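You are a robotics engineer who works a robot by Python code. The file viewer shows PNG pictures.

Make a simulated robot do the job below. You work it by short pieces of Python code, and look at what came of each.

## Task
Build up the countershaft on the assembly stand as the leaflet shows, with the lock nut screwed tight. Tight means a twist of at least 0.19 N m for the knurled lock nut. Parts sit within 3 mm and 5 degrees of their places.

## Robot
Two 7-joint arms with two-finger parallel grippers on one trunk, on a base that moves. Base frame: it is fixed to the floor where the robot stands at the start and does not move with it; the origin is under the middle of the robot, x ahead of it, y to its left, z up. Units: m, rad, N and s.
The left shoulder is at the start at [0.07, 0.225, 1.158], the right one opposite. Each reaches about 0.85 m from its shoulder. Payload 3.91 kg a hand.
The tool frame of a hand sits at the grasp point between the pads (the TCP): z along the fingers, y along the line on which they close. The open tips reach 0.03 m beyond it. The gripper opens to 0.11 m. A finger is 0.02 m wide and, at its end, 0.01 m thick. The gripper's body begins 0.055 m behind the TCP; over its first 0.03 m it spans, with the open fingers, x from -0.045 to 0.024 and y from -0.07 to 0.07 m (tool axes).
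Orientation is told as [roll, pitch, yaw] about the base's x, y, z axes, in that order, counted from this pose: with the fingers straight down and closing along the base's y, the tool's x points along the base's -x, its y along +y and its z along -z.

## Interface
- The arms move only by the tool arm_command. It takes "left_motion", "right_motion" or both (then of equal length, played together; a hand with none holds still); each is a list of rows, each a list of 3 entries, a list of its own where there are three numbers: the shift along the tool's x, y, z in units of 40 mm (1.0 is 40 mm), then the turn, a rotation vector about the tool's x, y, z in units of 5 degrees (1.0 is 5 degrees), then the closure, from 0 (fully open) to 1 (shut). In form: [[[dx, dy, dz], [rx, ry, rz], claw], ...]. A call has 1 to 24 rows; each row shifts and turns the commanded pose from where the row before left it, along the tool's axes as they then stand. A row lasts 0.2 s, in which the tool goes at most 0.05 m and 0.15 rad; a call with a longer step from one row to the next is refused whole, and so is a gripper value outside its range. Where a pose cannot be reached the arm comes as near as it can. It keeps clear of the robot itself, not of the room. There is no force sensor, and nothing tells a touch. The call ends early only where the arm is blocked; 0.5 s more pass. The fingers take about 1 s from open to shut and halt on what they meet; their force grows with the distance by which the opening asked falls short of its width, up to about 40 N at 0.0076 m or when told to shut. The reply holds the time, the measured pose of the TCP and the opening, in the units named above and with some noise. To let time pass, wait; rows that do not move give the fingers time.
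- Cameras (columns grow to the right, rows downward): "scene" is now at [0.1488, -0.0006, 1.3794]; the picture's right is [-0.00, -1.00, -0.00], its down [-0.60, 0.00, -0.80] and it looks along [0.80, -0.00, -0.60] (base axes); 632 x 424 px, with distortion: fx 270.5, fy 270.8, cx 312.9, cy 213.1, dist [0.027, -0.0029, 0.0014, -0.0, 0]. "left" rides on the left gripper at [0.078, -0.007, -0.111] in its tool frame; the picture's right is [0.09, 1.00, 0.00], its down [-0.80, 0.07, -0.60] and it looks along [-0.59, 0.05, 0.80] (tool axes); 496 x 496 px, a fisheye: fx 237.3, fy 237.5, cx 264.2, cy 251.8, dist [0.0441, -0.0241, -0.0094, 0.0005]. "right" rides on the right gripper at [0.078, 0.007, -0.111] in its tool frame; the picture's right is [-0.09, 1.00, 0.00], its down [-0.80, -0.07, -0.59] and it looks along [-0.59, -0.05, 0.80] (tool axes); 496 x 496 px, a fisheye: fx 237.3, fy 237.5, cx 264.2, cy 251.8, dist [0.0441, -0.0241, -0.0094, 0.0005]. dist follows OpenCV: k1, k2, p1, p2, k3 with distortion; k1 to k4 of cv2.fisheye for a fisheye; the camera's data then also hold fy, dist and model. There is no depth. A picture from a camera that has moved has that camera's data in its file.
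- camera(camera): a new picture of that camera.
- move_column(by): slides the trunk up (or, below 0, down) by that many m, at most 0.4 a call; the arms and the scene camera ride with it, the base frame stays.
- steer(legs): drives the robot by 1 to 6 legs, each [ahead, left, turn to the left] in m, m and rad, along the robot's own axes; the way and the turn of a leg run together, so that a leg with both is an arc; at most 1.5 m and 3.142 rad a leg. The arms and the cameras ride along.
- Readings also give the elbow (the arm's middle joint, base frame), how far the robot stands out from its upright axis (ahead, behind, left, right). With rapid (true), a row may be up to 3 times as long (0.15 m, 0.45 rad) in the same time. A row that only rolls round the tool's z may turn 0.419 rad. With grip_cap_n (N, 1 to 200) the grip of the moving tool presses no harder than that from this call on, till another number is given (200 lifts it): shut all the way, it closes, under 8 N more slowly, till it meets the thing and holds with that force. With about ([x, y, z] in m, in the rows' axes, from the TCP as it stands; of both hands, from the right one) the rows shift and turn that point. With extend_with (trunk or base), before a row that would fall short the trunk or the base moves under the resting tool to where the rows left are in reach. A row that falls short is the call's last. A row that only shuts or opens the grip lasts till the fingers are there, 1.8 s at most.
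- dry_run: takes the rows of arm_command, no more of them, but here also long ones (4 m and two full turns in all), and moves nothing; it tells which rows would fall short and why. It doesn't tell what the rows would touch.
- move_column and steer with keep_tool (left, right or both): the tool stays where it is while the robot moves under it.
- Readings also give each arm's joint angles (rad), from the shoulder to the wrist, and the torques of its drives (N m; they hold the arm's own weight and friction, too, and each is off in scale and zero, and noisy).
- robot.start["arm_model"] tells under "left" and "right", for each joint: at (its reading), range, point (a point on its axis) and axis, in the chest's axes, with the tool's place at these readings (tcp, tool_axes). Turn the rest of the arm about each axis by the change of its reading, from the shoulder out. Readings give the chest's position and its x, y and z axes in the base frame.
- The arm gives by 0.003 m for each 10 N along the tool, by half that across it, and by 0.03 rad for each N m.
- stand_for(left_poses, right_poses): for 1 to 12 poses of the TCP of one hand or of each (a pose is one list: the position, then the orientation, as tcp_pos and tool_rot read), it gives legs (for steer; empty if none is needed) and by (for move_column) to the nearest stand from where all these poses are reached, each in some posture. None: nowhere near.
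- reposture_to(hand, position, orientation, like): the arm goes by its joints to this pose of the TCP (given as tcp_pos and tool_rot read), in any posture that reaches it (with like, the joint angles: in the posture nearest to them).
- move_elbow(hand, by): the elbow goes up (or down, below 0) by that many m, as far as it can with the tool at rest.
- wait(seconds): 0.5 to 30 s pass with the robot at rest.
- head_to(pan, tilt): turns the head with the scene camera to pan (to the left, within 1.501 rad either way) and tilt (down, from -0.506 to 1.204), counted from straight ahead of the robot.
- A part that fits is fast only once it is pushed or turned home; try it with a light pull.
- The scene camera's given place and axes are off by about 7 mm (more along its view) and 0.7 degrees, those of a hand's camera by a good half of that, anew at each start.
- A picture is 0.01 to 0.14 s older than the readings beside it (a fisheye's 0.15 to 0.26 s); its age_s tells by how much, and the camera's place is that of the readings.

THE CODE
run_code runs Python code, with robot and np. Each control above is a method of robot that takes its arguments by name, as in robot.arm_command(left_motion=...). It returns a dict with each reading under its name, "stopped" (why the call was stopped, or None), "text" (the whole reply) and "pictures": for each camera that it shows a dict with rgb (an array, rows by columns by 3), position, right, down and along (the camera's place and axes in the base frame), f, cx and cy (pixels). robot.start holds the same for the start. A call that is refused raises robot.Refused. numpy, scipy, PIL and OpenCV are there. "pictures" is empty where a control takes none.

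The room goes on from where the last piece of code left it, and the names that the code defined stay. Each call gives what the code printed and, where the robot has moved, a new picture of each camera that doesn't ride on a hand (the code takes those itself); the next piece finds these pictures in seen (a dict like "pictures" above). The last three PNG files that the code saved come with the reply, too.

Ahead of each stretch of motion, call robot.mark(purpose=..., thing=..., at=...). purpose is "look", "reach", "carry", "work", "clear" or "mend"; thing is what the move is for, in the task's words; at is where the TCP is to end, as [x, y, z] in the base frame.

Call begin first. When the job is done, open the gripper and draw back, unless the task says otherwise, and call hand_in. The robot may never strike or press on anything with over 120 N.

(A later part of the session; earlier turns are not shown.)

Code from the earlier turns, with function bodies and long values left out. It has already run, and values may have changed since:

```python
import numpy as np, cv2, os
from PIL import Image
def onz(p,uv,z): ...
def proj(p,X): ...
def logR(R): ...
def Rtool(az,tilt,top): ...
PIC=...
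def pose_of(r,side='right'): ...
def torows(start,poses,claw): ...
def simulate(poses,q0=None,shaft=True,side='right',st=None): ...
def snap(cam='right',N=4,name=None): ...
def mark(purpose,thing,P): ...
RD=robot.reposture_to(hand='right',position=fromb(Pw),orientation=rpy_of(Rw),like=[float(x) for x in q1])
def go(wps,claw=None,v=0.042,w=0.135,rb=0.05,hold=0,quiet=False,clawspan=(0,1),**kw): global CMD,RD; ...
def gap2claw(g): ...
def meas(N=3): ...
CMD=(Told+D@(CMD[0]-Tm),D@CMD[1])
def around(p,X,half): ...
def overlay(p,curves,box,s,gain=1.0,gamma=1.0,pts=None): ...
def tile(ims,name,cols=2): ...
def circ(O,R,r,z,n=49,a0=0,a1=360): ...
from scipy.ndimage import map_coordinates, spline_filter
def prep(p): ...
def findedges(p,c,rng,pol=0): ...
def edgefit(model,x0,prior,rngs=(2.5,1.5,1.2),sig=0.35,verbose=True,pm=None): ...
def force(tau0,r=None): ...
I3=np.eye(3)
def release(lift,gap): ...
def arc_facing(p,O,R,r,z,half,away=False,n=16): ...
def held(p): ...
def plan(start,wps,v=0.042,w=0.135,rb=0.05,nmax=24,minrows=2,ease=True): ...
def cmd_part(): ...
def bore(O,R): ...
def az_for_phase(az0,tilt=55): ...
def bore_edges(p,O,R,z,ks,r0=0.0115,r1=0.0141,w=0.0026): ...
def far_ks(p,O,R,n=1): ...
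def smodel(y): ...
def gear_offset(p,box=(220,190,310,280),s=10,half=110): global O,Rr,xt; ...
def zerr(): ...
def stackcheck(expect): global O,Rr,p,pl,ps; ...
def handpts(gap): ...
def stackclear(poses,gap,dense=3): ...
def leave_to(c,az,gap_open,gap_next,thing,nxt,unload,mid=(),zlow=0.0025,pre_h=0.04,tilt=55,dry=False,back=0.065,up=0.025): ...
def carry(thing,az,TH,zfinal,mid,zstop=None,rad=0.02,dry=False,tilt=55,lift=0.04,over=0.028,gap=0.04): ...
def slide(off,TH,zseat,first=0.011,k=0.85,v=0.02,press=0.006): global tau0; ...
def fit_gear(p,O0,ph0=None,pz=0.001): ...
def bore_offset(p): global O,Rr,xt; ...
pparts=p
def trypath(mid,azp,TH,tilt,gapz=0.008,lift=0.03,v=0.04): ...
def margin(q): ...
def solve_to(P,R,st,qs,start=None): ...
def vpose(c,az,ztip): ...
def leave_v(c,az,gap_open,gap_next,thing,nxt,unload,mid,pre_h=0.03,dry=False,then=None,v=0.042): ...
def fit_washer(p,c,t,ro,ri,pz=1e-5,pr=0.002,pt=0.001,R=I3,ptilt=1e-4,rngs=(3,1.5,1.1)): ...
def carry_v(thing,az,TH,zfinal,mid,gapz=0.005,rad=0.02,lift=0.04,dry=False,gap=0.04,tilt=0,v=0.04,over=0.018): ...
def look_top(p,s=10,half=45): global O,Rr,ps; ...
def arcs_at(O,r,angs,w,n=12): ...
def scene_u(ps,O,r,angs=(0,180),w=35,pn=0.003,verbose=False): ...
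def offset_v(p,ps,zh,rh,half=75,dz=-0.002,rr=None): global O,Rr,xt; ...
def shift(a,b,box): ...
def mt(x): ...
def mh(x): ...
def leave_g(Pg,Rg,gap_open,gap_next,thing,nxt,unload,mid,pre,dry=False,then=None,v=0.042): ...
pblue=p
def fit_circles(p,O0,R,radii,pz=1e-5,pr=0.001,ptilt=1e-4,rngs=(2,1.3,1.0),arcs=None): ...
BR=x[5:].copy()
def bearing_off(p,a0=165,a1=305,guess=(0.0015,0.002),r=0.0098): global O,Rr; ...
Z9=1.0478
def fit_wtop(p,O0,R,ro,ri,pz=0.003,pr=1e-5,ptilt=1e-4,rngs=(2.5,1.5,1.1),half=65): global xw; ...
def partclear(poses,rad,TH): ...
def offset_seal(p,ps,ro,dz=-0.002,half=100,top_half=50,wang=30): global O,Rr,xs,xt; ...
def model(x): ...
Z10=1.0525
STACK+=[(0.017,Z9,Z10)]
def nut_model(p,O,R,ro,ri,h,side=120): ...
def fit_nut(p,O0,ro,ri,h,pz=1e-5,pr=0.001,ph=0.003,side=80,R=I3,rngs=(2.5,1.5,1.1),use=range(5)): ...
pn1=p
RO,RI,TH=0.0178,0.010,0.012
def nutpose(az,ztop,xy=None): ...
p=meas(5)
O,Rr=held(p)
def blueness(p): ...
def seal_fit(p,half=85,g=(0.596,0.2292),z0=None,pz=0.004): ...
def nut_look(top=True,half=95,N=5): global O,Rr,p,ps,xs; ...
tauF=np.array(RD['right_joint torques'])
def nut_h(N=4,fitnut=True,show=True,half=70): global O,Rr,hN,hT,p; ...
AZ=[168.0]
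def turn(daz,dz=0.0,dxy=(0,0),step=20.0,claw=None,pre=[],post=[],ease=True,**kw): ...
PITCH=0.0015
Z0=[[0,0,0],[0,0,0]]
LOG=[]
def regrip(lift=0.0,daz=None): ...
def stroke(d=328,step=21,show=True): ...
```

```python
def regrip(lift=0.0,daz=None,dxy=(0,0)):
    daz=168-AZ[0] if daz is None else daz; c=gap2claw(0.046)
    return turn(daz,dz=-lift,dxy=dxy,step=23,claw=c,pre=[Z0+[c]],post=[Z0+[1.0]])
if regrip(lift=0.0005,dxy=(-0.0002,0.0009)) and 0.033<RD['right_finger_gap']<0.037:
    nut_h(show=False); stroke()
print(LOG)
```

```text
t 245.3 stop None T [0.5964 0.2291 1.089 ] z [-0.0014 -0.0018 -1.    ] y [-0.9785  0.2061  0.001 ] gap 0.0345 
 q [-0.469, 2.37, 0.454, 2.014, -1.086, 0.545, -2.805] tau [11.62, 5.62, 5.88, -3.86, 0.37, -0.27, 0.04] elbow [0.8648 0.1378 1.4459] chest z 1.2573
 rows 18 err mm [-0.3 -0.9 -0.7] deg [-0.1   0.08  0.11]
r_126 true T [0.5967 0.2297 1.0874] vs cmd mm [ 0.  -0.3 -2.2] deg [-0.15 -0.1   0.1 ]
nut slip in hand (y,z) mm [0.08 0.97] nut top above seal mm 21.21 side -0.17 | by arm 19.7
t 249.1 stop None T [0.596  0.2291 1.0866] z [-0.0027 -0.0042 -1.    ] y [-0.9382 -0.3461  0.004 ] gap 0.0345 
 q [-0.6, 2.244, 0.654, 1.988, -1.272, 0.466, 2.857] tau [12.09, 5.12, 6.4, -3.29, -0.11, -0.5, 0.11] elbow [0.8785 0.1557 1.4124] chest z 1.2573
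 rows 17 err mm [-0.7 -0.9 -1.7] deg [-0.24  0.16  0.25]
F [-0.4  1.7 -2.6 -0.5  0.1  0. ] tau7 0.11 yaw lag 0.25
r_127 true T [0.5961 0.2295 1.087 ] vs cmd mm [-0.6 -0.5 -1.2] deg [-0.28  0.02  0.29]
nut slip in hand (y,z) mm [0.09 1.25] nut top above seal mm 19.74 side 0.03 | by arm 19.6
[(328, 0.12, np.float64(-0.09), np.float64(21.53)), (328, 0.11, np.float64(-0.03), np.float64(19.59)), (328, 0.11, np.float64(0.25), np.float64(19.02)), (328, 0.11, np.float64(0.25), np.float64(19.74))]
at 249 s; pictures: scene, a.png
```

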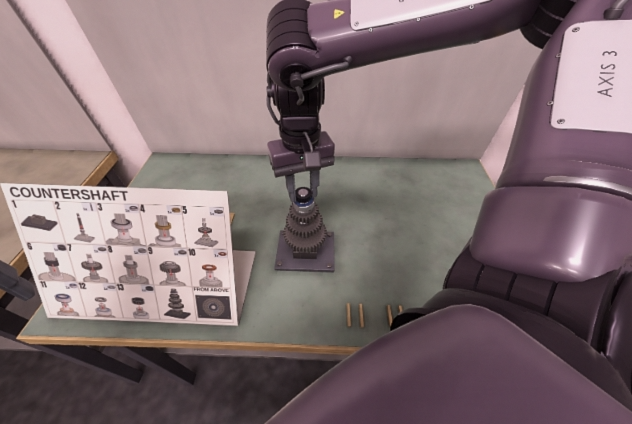

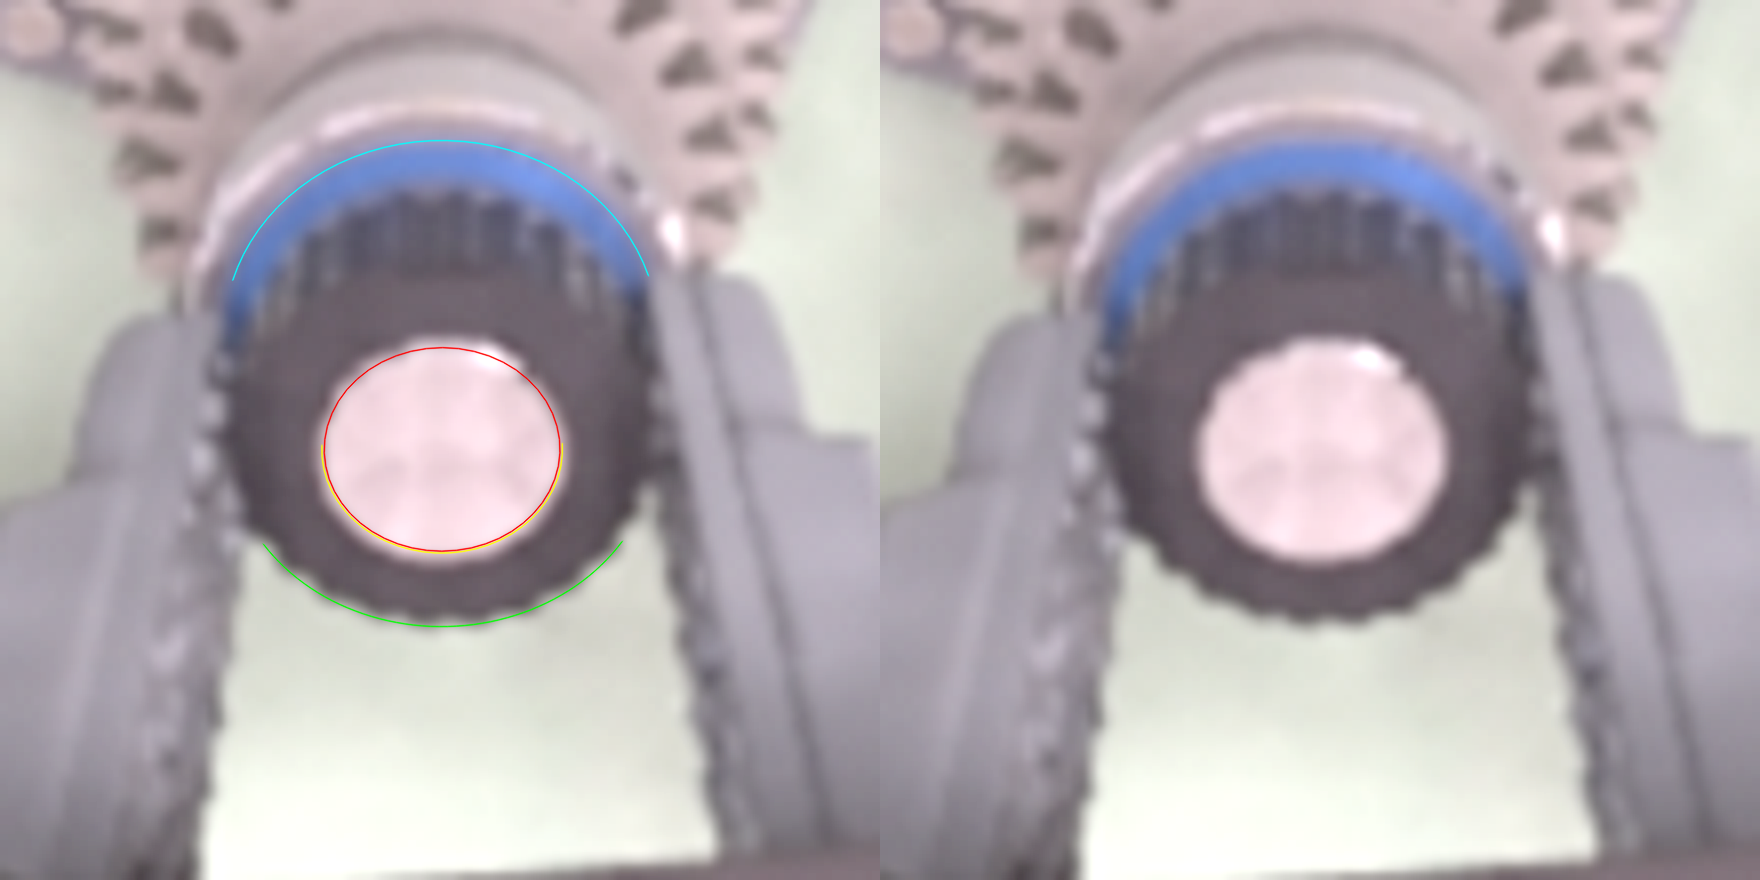

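```python
def seg(d,step=16):
    ok=turn(-d,dz=PITCH*d/360,step=step); t7=RD['right_joint torques'][6]; yaw=np.degrees(logR(pose_of(RD)[1]@CMD[1].T))[2]
    print('   tau7',t7,'yaw lag %.2f'%yaw); LOG.append((d,t7,round(float(yaw),2))); return ok and t7<0.2
if regrip(lift=0.0004) and 0.033<RD['right_finger_gap']<0.037:
    for d in (130,100,98):
        if not seg(d): break
    nut_h()
print(LOG[4:],AZ)
```

```text
t 254.6 stop None T [0.5965 0.2283 1.0872] z [ 0.0029 -0.0006 -1.    ] y [-0.9785  0.2061 -0.003 ] gap 0.0351 
 q [-0.461, 2.388, 0.436, 2.021, -1.065, 0.55, -2.793] tau [11.62, 5.59, 5.71, -4.08, 0.1, -0.33, 0.06] elbow [0.8608 0.1303 1.4522] chest z 1.2571
 rows 18 err mm [-0.2 -1.7 -1.5] deg [-0.04 -0.17  0.11]
t 257.0 stop None T [0.5961 0.2304 1.0875] z [-0.0013 -0.0048 -1.    ] y [ 0.7875  0.6163 -0.004 ] gap 0.0347 
 q [-0.574, 2.265, 0.613, 1.995, -1.237, 0.478, -0.583] tau [11.11, 5.33, 5.44, -2.4, -0.13, -0.44, 0.12] elbow [0.8772 0.1534 1.4183] chest z 1.2575
 rows 10 err mm [-0.6  0.4 -0.6] deg [-0.28  0.07  0.05]
   tau7 0.12 yaw lag 0.05
t 258.9 stop None T [0.5958 0.2287 1.0849] z [-0.0003 -0.0036 -1.    ] y [ 0.4739 -0.8806  0.003 ] gap 0.0349 
 q [-0.597, 2.25, 0.642, 1.991, -1.258, 0.464, 1.152] tau [11.35, 4.92, 5.92, -3.44, 0.19, -0.44, 0.26] elbow [0.8815 0.1578 1.412 ] chest z 1.257
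 rows 8 err mm [-0.9 -1.3 -2.8] deg [-0.21  0.02  0.28]
   tau7 0.26 yaw lag 0.28
r_128 true T [0.5976 0.2306 1.0843] vs cmd mm [ 0.9  0.6 -3.4] deg [-0.2   0.08  0.32]
nut slip in hand (y,z) mm [0.12 3.99] nut top above seal mm 16.93 side -0.27 | by arm 19.6
[(130, 0.12, 0.05), (100, 0.26, 0.28)] [-62.0]
at 259 s; pictures: scene, a.png
```

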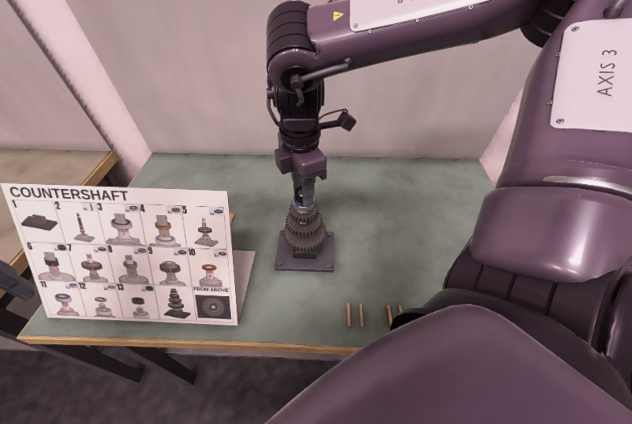

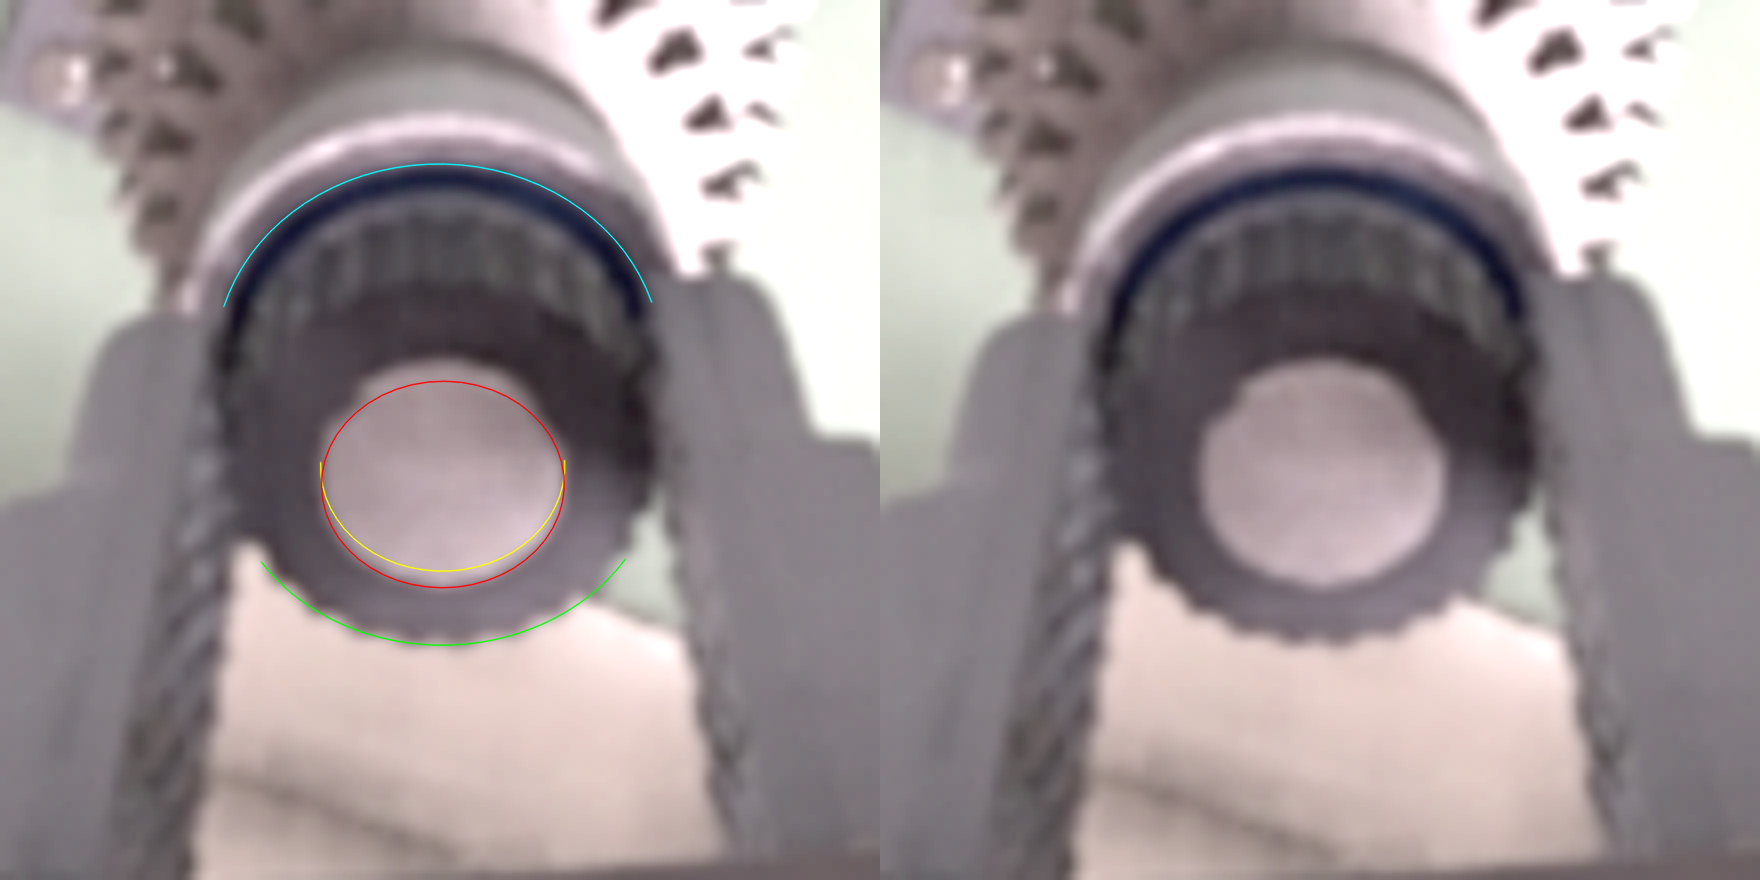

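```python
pseat=p; ps0=snap('scene',6)
turn(-12,dz=-0.0008,step=4,pre=[Z0+[1.0]],grip_cap_n=30); t7=RD['right_joint torques'][6]; yaw=np.degrees(logR(pose_of(RD)[1]@CMD[1].T))[2]; print('tau7',t7,'yaw lag',yaw)
nut_h(show=False); ps1=snap('scene',6)
box=around(p,O,60); tile([overlay(pseat,[],box,8,1.7,0.65),overlay(p,[],box,8,1.7,0.65),overlay(ps0,[],(265,180,345,280),8,1.3,0.8),overlay(ps1,[],(265,180,345,280),8,1.3,0.8)],'a.png')
```

```text
t 260.1 stop None T [0.5955 0.2284 1.0851] z [ 0.0021 -0.0035 -1.    ] y [ 0.2923 -0.9563  0.004 ] gap 0.0345 
 q [-0.574, 2.271, 0.611, 1.997, -1.232, 0.478, 1.36] tau [12.92, 4.78, 7.07, -4.21, -0.01, -0.55, 0.43] elbow [0.8745 0.1551 1.4181] chest z 1.2575
 rows 5 err mm [-1.2 -1.6 -3.4] deg [-0.2  -0.12  1.  ]
tau7 0.43 yaw lag 0.9974325352880837
r_130 true T [0.5969 0.2301 1.0838] vs cmd mm [ 0.2  0.1 -4.8] deg [-0.08 -0.03  0.95]
nut slip in hand (y,z) mm [0.14 3.13] nut top above seal mm 17.56 side -0.13 | by arm 18.3
at 260 s; pictures: scene, a.png
```

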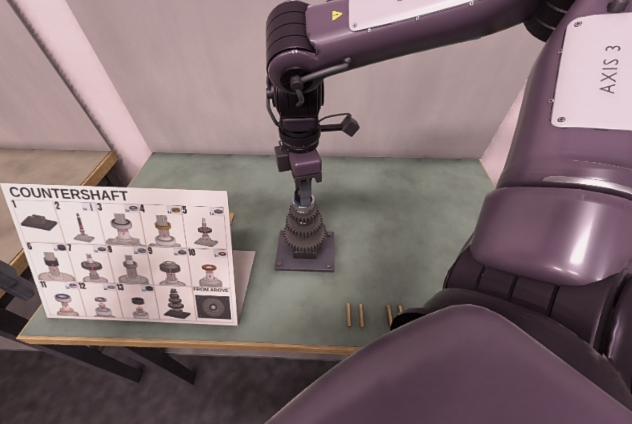

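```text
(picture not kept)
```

```python
pa=p
turn(-8,dz=0.002,step=3,pre=[Z0+[1.0]],grip_cap_n=200); t7=RD['right_joint torques'][6]; yaw=np.degrees(logR(pose_of(RD)[1]@CMD[1].T))[2]; print('tau7',t7,'yaw lag',yaw)
nut_h(show=False); ps1=snap('scene',6)
def knurl_phase(p):
    O,Rr=held(p); T,R=p['tool']
    def mn(x): return [nut_model(p,O+R[:,1]*x[0]+[0,0,x[1]],Rr,RO,RI,TH,55)[2]]
    x,sd=edgefit(mn,[0,0.003],[.001,.003],rngs=(3,1.5,1.1),verbose=False); On=O+R[:,1]*x[0]+[0,0,x[1]]
    a0=np.degrees(np.arctan2(-R[1,0],-R[0,0])); a=a0+np.linspace(-45,45,181)
    q,nn,w=findedges(p,On+np.c_[np.cos(np.radians(a)),np.sin(np.radians(a)),0*a]*RO,1.5)
    P=np.array([np.ravel(onz(p,u,On[2])) for u in q]); r=np.linalg.norm(P[:,:2]-On[:2],axis=1); r-=np.polyval(np.polyfit(a-a0,r,2),a-a0)
    z=(r*np.exp(24j*np.radians(a))).sum(); return round(np.degrees(np.angle(z))/24,1),round(abs(z)/len(a)*2e3,2)
print('knurl phase in the bench frame (mod 15 deg):',[knurl_phase(q) for q in (pseat,pa,p)])
box=around(p,O,60); tile([overlay(p,[],box,8,1.7,0.65),overlay(ps1,[],(265,180,345,280),9,1.3,0.8)],'a.png')
```

```text
t 261.4 stop None T [0.5958 0.2288 1.0846] z [ 0.0002 -0.001  -1.    ] y [ 0.161 -0.987  0.001] gap 0.0342 
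 q [-0.583, 2.264, 0.621, 1.995, -1.241, 0.471, 1.496] tau [11.59, 5.15, 6.15, -3.46, 0.33, -0.38, 0.46] elbow [0.8759 0.1551 1.4171] chest z 1.2576
 rows 5 err mm [-0.9 -1.2 -1.9] deg [-0.06 -0.01  1.26]
tau7 0.46 yaw lag 1.2626182005697564
r_132 true T [0.597  0.2302 1.085 ] vs cmd mm [ 0.3  0.2 -1.5] deg [0.01 0.02 1.11]
nut slip in hand (y,z) mm [0.07 2.63] nut top above seal mm 18.32 side -0.11 | by arm 19.0
knurl phase in the bench frame (mod 15 deg): [(np.float64(-2.0), np.float64(0.16)), (np.float64(-1.9), np.float64(0.18)), (np.float64(-2.0), np.float64(0.21))]
at 261 s; pictures: scene, a.png
```

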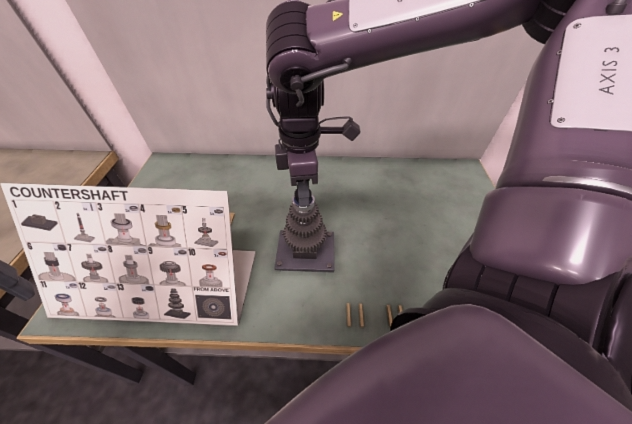

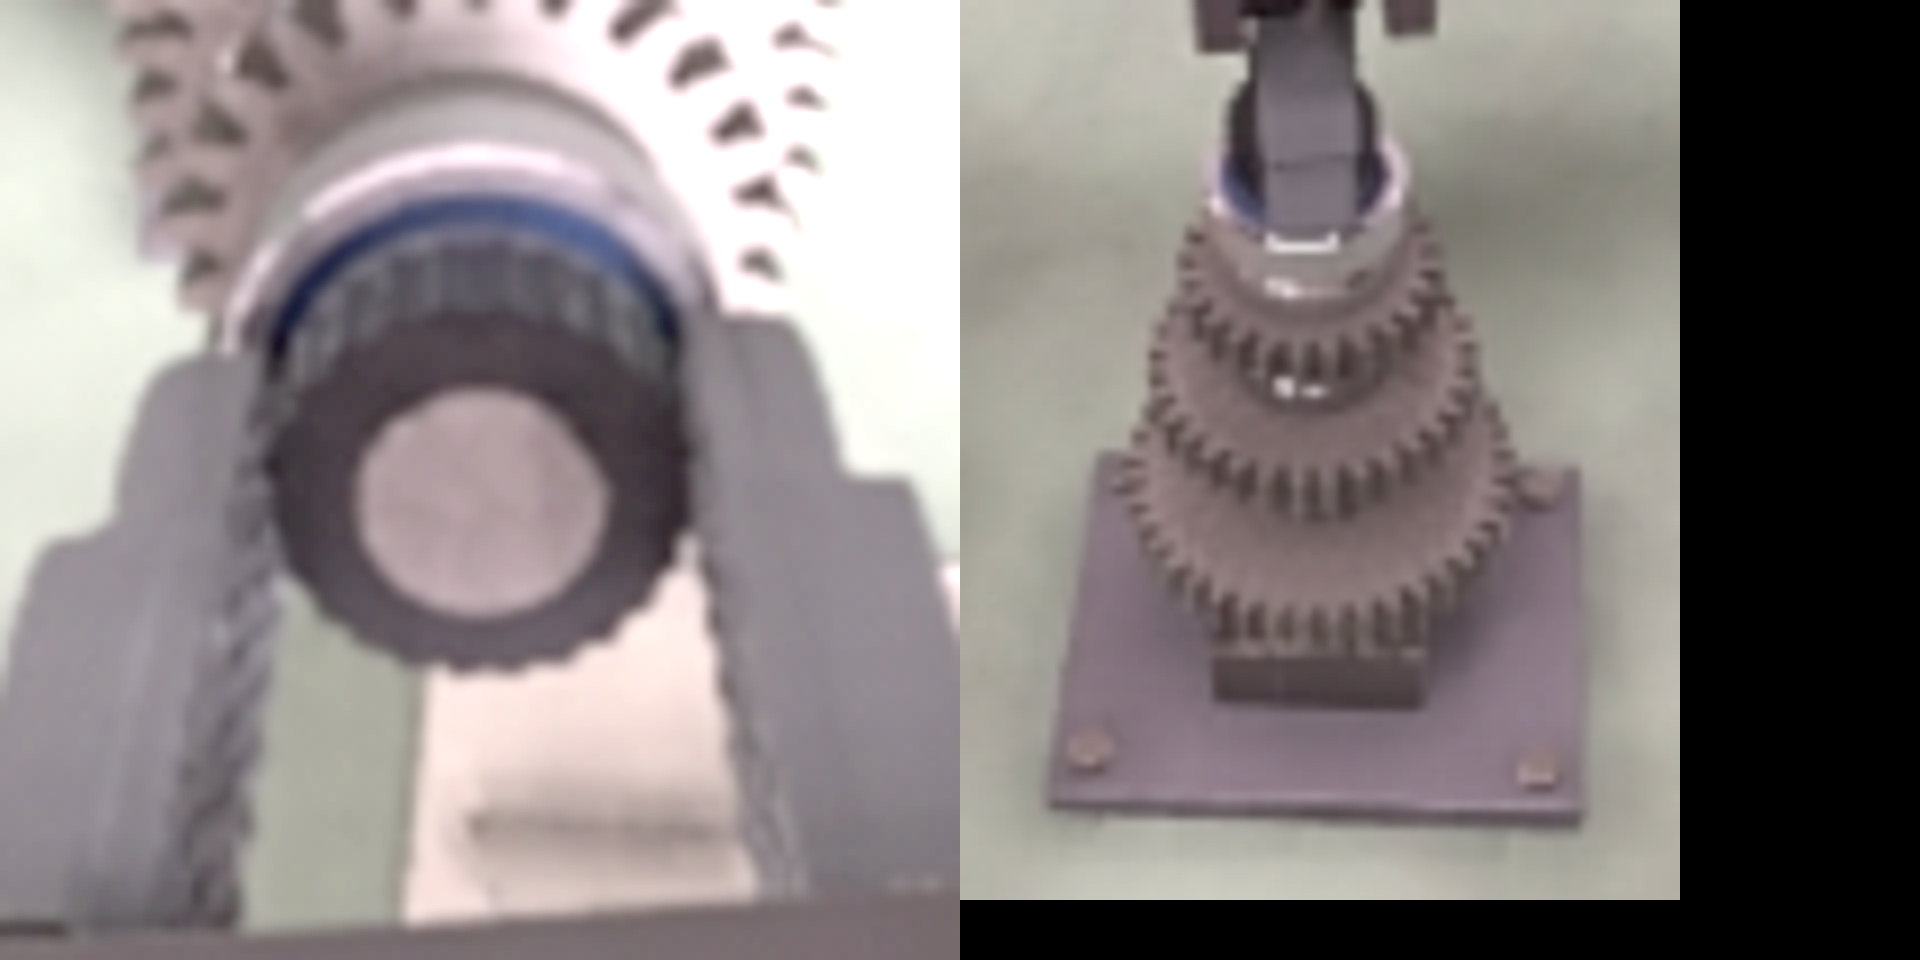

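```python
Pf=np.array([0.765,0.22,1.125]); Rf=Rtool(-20,0,1)
wps=[(CMD[0]+[0,0,0.04],CMD[1],0.025,0.02),(Pf,Rf)]
poses=plan(CMD,wps); STACK+=[(0.0185,Z10,1.0665)]
print(stackclear([CMD]+poses,0.065),simulate(poses)[:,:4].min(0)); t=robot.dry_run(right_motion=torows(CMD,poses,0)[:24])['text']; print(t)
if 'every row' in t:
    mark('clear','lock nut',Pf); release([0,0,0],0.066); go(wps,claw=0.0)
    p=meas(8); ps=snap('scene',8); pl=snap('left',8)
    A=np.r_[0.5962,0.2298]
    tile([overlay(p,[],around(p,np.r_[A,1.02],75),6,1.25,0.8),overlay(p,[],around(p,np.r_[A,1.055],32),14,1.4,0.7),overlay(ps,[],(255,180,355,280),9,1.25,0.8),overlay(pl,[],(0,115,90,205),10,1.3,0.8)],'a.png')
```

```text
[ 15  17  28  31  33  39  47  59  74  90 105] [0.     0.1114 0.0648 0.3478]
every row is in reach
t 262.4 stop None T [0.5972 0.2288 1.0847] z [ 0.0021 -0.0007 -1.    ] y [ 0.1402 -0.9901  0.001 ] gap 0.0661 
 q [-0.583, 2.262, 0.621, 1.995, -1.243, 0.471, 1.511] tau [12.13, 5.08, 6.28, -2.84, 0.03, -0.17, 0.1] elbow [0.8777 0.1545 1.4147] chest z 1.2575
 rows 1 err mm [ 0.5 -1.2 -1.8] deg [-0.04 -0.12  0.06]
t 265.1 stop None T [0.7643 0.2206 1.1228] z [ 0.0005 -0.0044 -1.    ] y [ 0.9424 -0.3344  0.002 ] gap 0.1098 
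 q [0.326, 2.271, -0.26, 2.231, -1.23, 0.595, 0.072] tau [5.13, 9.01, 5.38, -3.31, -0.03, -0.19, 0.13] elbow [0.9959 0.0382 1.443 ] chest z 1.2582
 rows 11 err mm [-0.7  0.6 -2.2] deg [-0.25 -0.03  0.47]
r_134 true T [0.7644 0.2208 1.1219] vs cmd mm [-0.6  0.8 -3.1] deg [-0.21 -0.02  0.49]
at 265 s; pictures: scene, a.png
```

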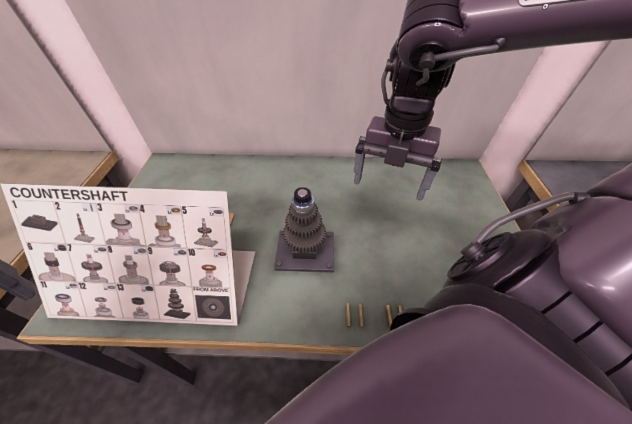

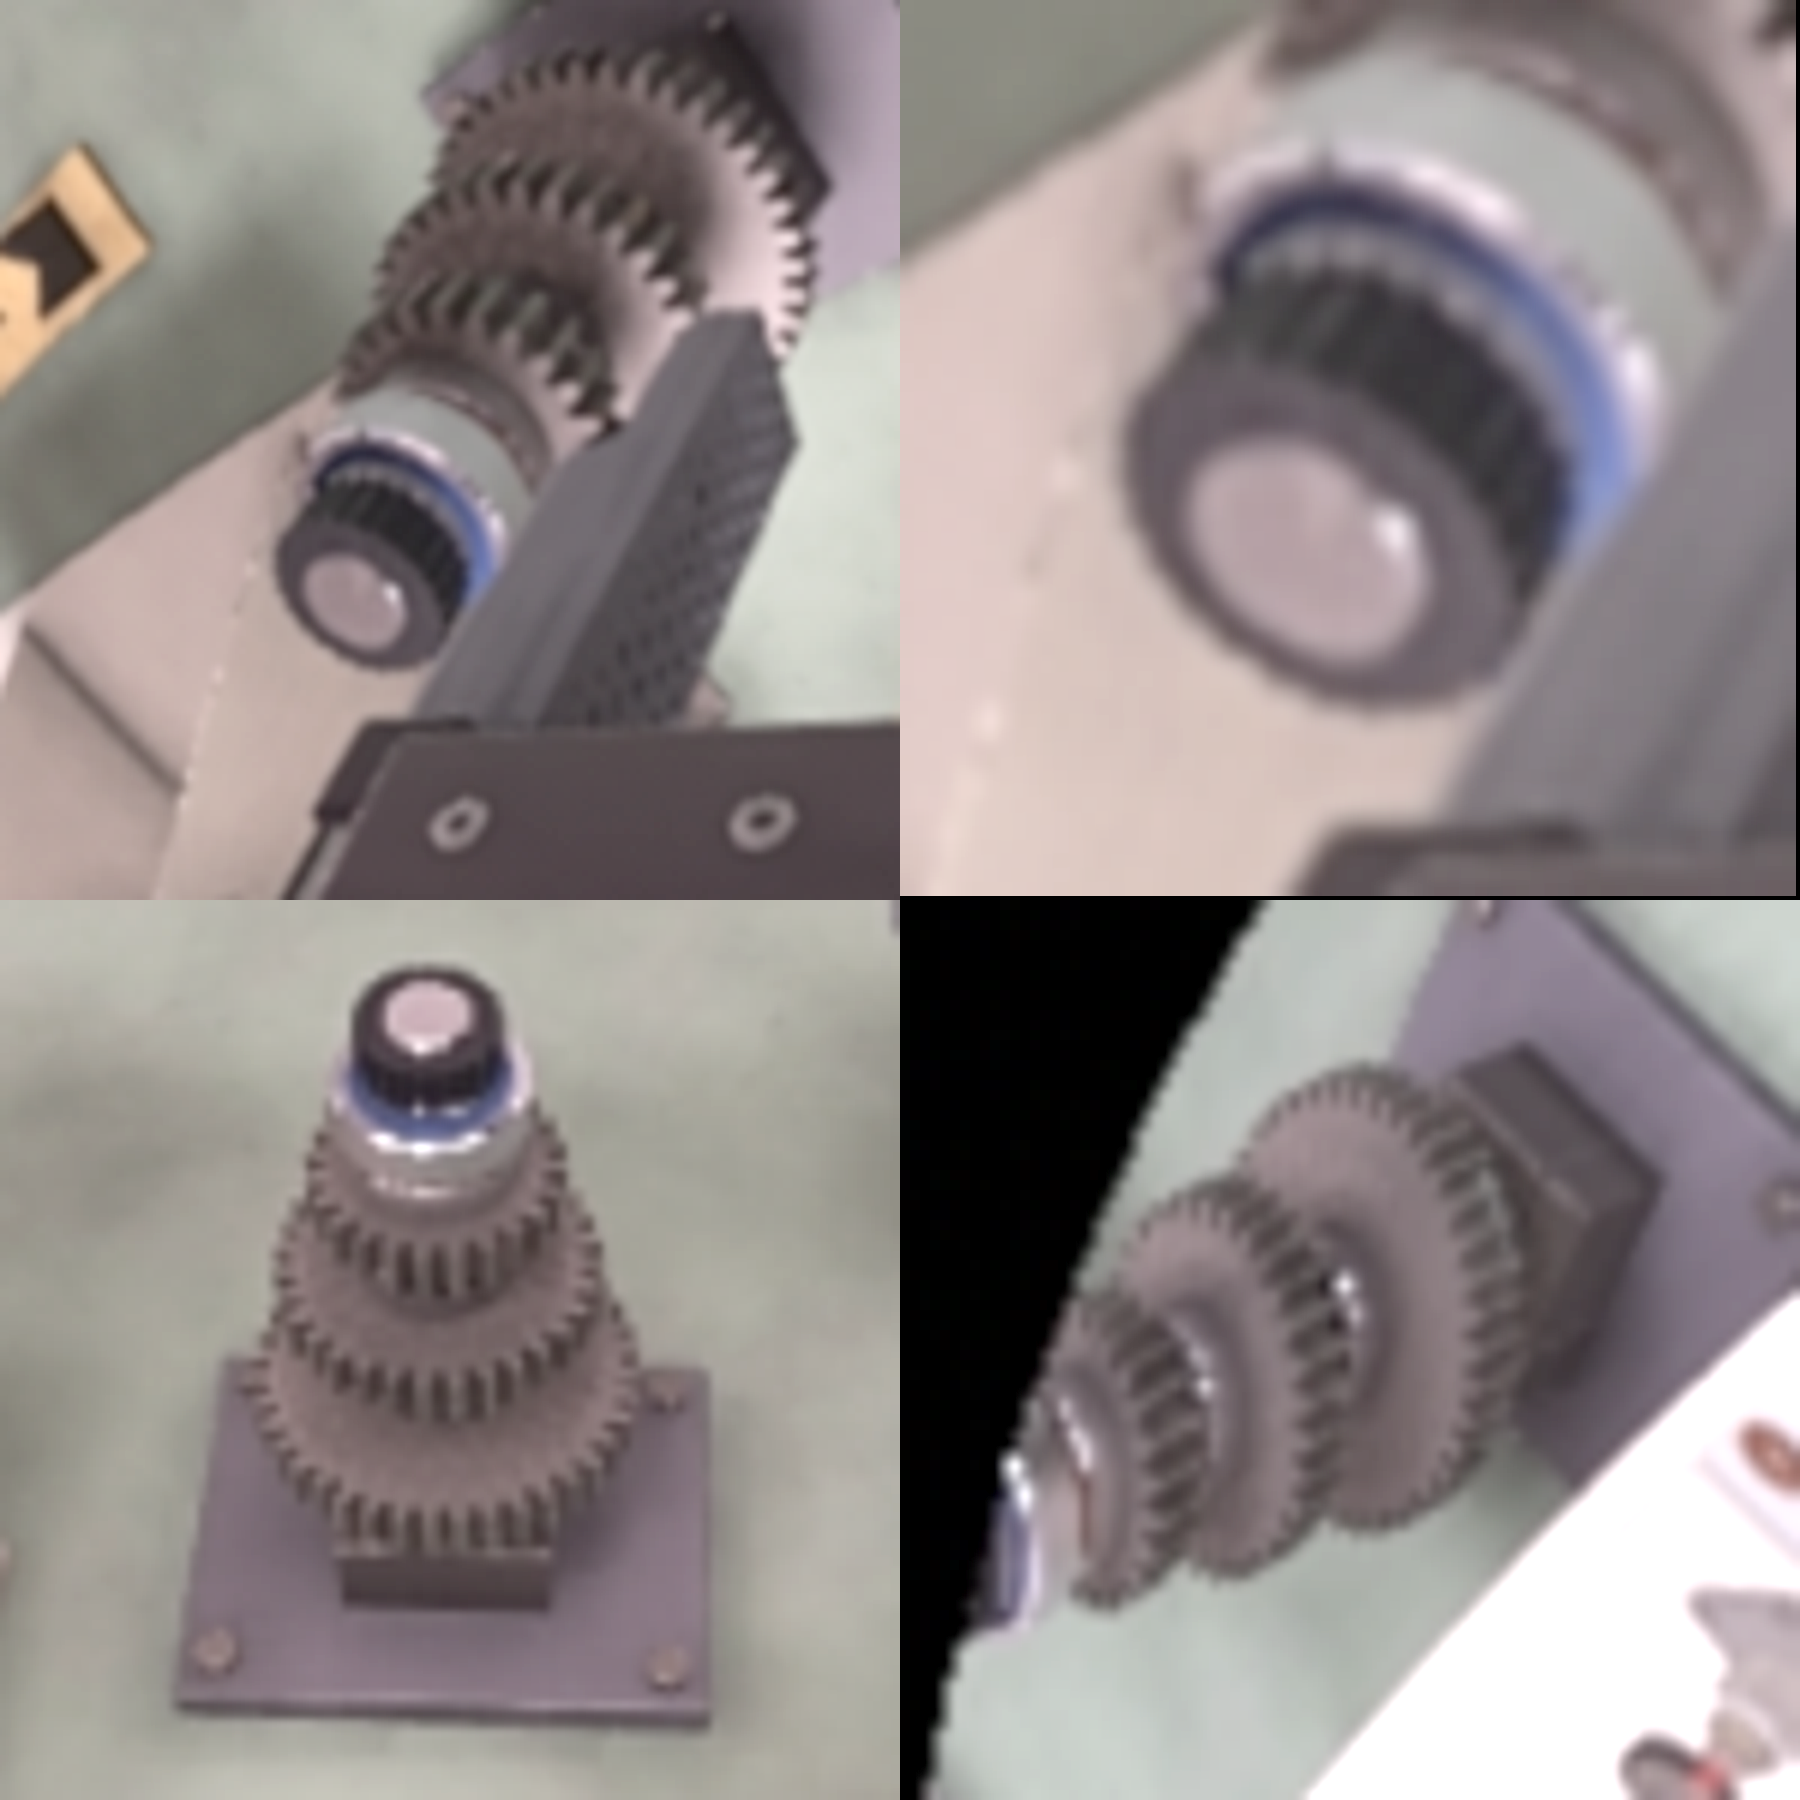

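```python
def mk(x):
    c=lambda z:np.r_[x[0],x[1],z]
    def arc(z,r,a0,a1,away):
        d=p['position'][:2]-x[:2]; a=np.degrees(np.arctan2(d[1],d[0]))+(180 if away else 0); return circ(c(z),I3,r,0,20,a+a0,a+a1)
    return [(p,arc(Z9,BR[2],-30,60,False)),(p,arc(x[2],RO,-30,55,False)),(p,arc(x[3],RO,-80,60,True)),(p,arc(x[3],RO,-30,55,False)),(p,arc(x[4],0.0098,-80,80,True)),(p,arc(x[5],0.017,-30,55,False))]
b=around(p,np.r_[A,1.055],32); g=np.ravel(onz(p,np.array([b[0]+(1305-900)/14-.5,b[1]+555/14-.5]),1.0675)); print(g)
x,sd=edgefit(mk,np.r_[g[:2],1.0522,1.0642,1.0675,1.0482],[.003,.003,.002,.002,.002,.002],rngs=(1.3,1.0,0.9)); print('above seal mm: nut bottom, nut top, shaft top, washer bottom',np.round((x[2:]-Z9)*1e3,1))
for k in ['s_109','s_101']:
    if k in PIC: print(k,'gears',shift(PIC[k],ps,(284,222,328,246)),'base',shift(PIC[k],ps,(270,252,340,276)))
tile([overlay(p,[e[1] for e in mk(x)],b,14,1.4,0.7),overlay(ps,[],(0,175,245,335),4,1.0,1.0)],'a.png')
```

```text
[0.5976 0.2289 1.0675]
res 0.10/0.41(20) -0.03/0.17(20) -0.23/0.24(20) -0.28/0.31(20) -0.01/0.07(20) -0.00/0.11(20)
above seal mm: nut bottom, nut top, shaft top, washer bottom [ 7.2 18.5 20.6  1.4]
s_109 gears (array([-0.01,  0.39], dtype=float32), 0.84) base (array([0.08, 0.15], dtype=float32), 0.965)
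s_101 gears (array([-0.01,  0.28], dtype=float32), 0.851) base (array([0.09, 0.07], dtype=float32), 0.99)
at 265 s; pictures: a.png
```

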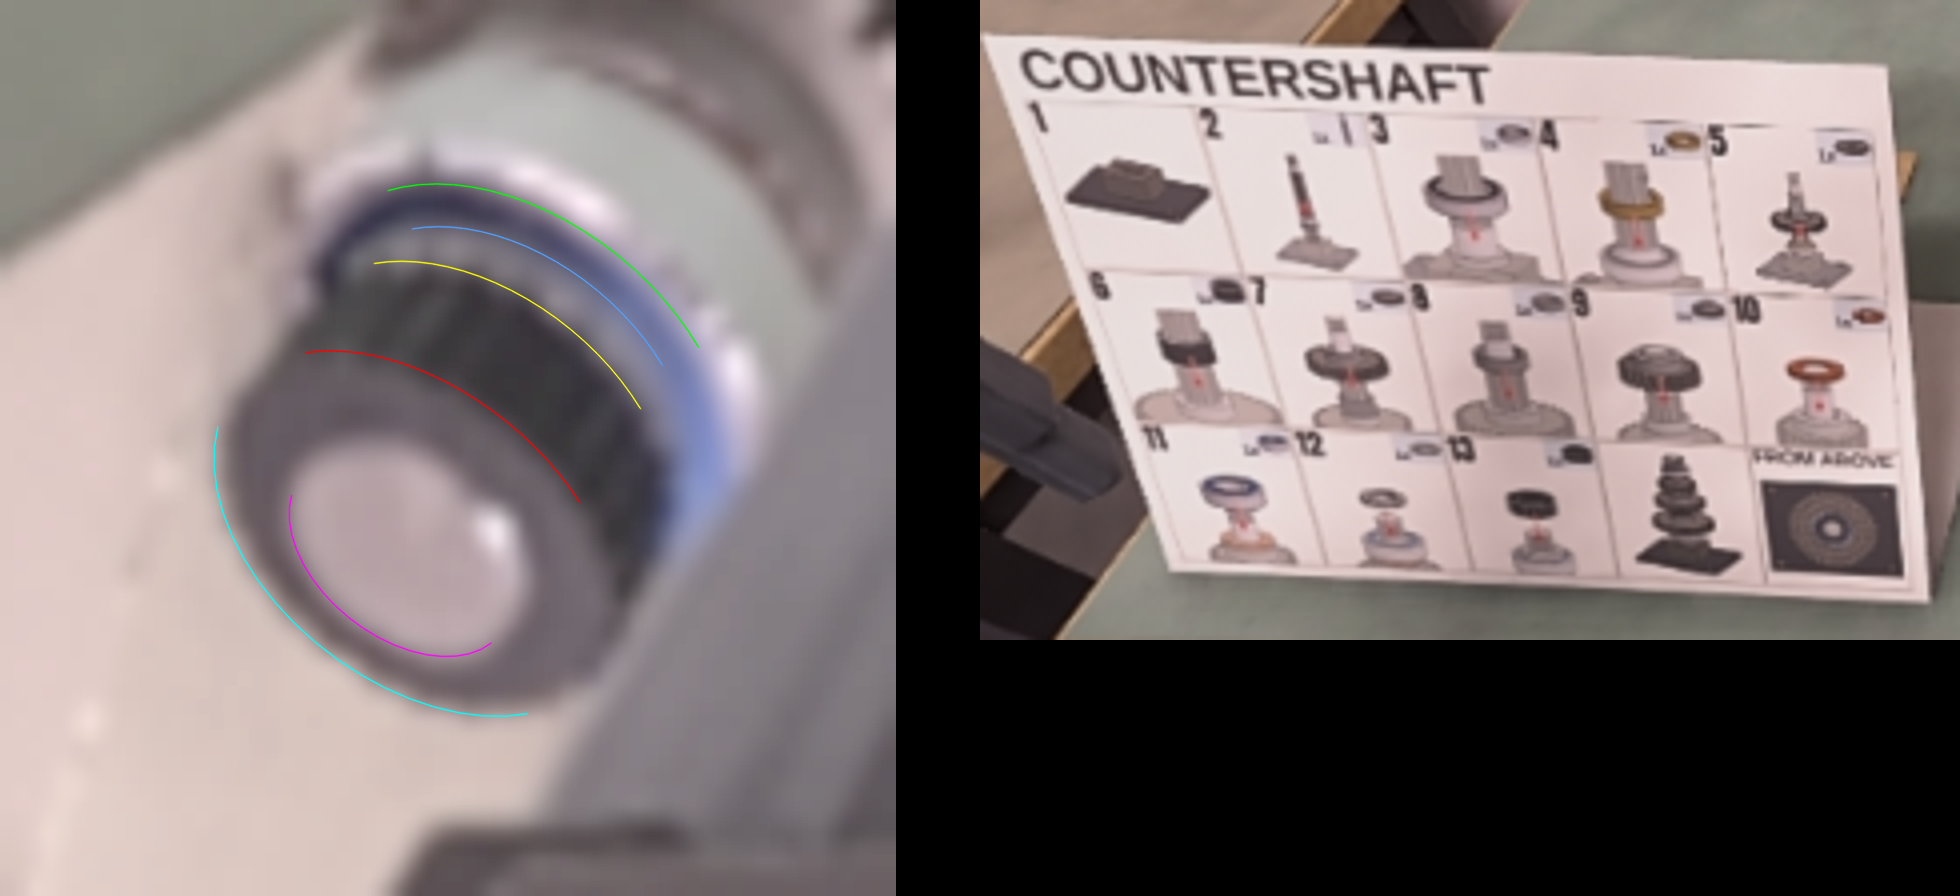

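```python
def unwrap(q,c,r,z0,z1,a0=-30,a1=55):
    d=q['position'][:2]-c[:2]; a=np.degrees(np.arctan2(d[1],d[0]))+np.linspace(a0,a1,240); z=np.arange(z1,z0,-0.00005)
    P=np.stack([np.broadcast_to(c[0]+r*np.cos(np.radians(a)),(len(z),len(a))),np.broadcast_to(c[1]+r*np.sin(np.radians(a)),(len(z),len(a))),np.broadcast_to(z[:,None],(len(z),len(a)))],-1)
    uv=proj(q,P.reshape(-1,3)).reshape(len(z),len(a),2); im=np.stack([map_coordinates(ch,[uv[...,1],uv[...,0]],order=3,prefilter=False) for ch in prep(q)],-1); return z,im
def rim(q,c,ztop,name):
    def m(x): return [(q,arc_facing(q,np.r_[x[:2],ztop],I3,0.0169,0,95,True,30)),(q,arc_facing(q,np.r_[x[:2],ztop],I3,0.0106,0,80,False,20))]
    x,sd=edgefit(m,c[:2],[.003,.003],rngs=(2.5,1.3,1),verbose=False); d=q['position']-np.r_[x,ztop]; print(name,x,'dist %.3f elev %.0f'%(np.linalg.norm(d),np.degrees(np.arcsin(d[2]/np.linalg.norm(d)))))
    return unwrap(q,x,0.0169,ztop-0.012,ztop+0.008)
p2=meas(16); ims=[]
for q,nm in [(pparts,'r_69'),(pblue,'r_90'),(pn1,'r_108')]:
    try: ims.append(rim(q,np.array([0.9598,0.1585]),0.852,nm)[1])
    except Exception as e: print(nm,e)
z,im=unwrap(p2,x[:2],0.0169,x[2]-0.012,x[2]+0.008); ims.append(im)
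print('profile under nut (mm from fitted nut bottom, R,B):',[(round((zz-x[2])*1e3,1),int(r[:,0].mean()),int(r[:,2].mean())) for zz,r in list(zip(z,im))[120:360:10]])
out=[]
for im in ims:
    a=np.ascontiguousarray(np.clip(255*(np.clip(im,0,255)*1.4/255)**0.75,0,255).astype(np.uint8)); a=cv2.resize(a,(440,800))
    for k in range(21): cv2.line(a,(0,k*40),(25 if k%4==0 else 10,k*40),(0,255,0),1)
    out.append(a)
Image.fromarray(np.hstack(out)).save('a.png')
```

```text
r_137 true T [0.7644 0.2208 1.1219] vs cmd mm [-0.6  0.8 -3.1] deg [-0.21 -0.02  0.49]
r_69 [0.9591 0.1596] dist 0.299 elev 48
r_90 [0.96   0.1573] dist 0.276 elev 49
r_108 [0.9598 0.1585] dist 0.208 elev 59
profile under nut (mm from fitted nut bottom, R,B): [(np.float64(2.0), 24, 25), (np.float64(1.5), 25, 25), (np.float64(1.0), 26, 27), (np.float64(0.5), 29, 30), (np.float64(-0.0), 35, 35), (np.float64(-0.5), 41, 42), (np.float64(-1.0), 49, 49), (np.float64(-1.5), 56, 57), (np.float64(-2.0), 62, 64), (np.float64(-2.5), 66, 69), (np.float64(-3.0), 67, 72), (np.float64(-3.5), 67, 73), (np.float64(-4.0), 66, 74), (np.float64(-4.5), 63, 73), (np.float64(-5.0), 59, 72), (np.float64(-5.5), 54, 69), (np.float64(-6.0), 49, 67), (np.float64(-6.5), 44, 64), (np.float64(-7.0), 40, 61), (np.float64(-7.5), 39, 60), (np.float64(-8.0), 40, 61), (np.float64(-8.5), 45, 64), (np.float64(-9.0), 52, 68), (np.float64(-9.5), 60, 74)]
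at 265 s; pictures: a.png
```

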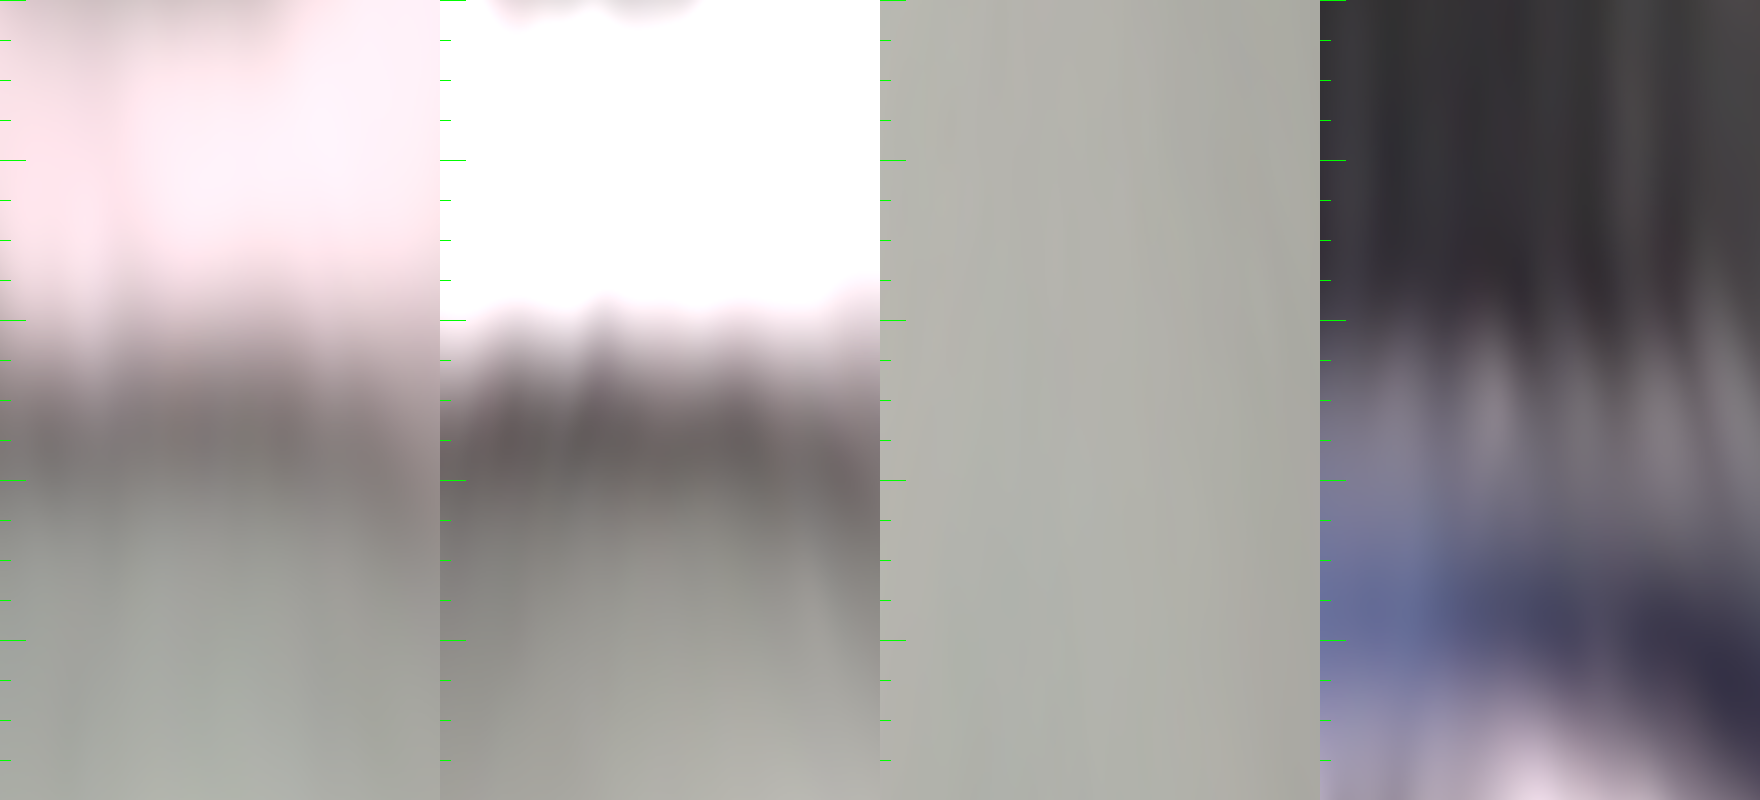

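Request:
hand_in()

```text
Handed in.
```

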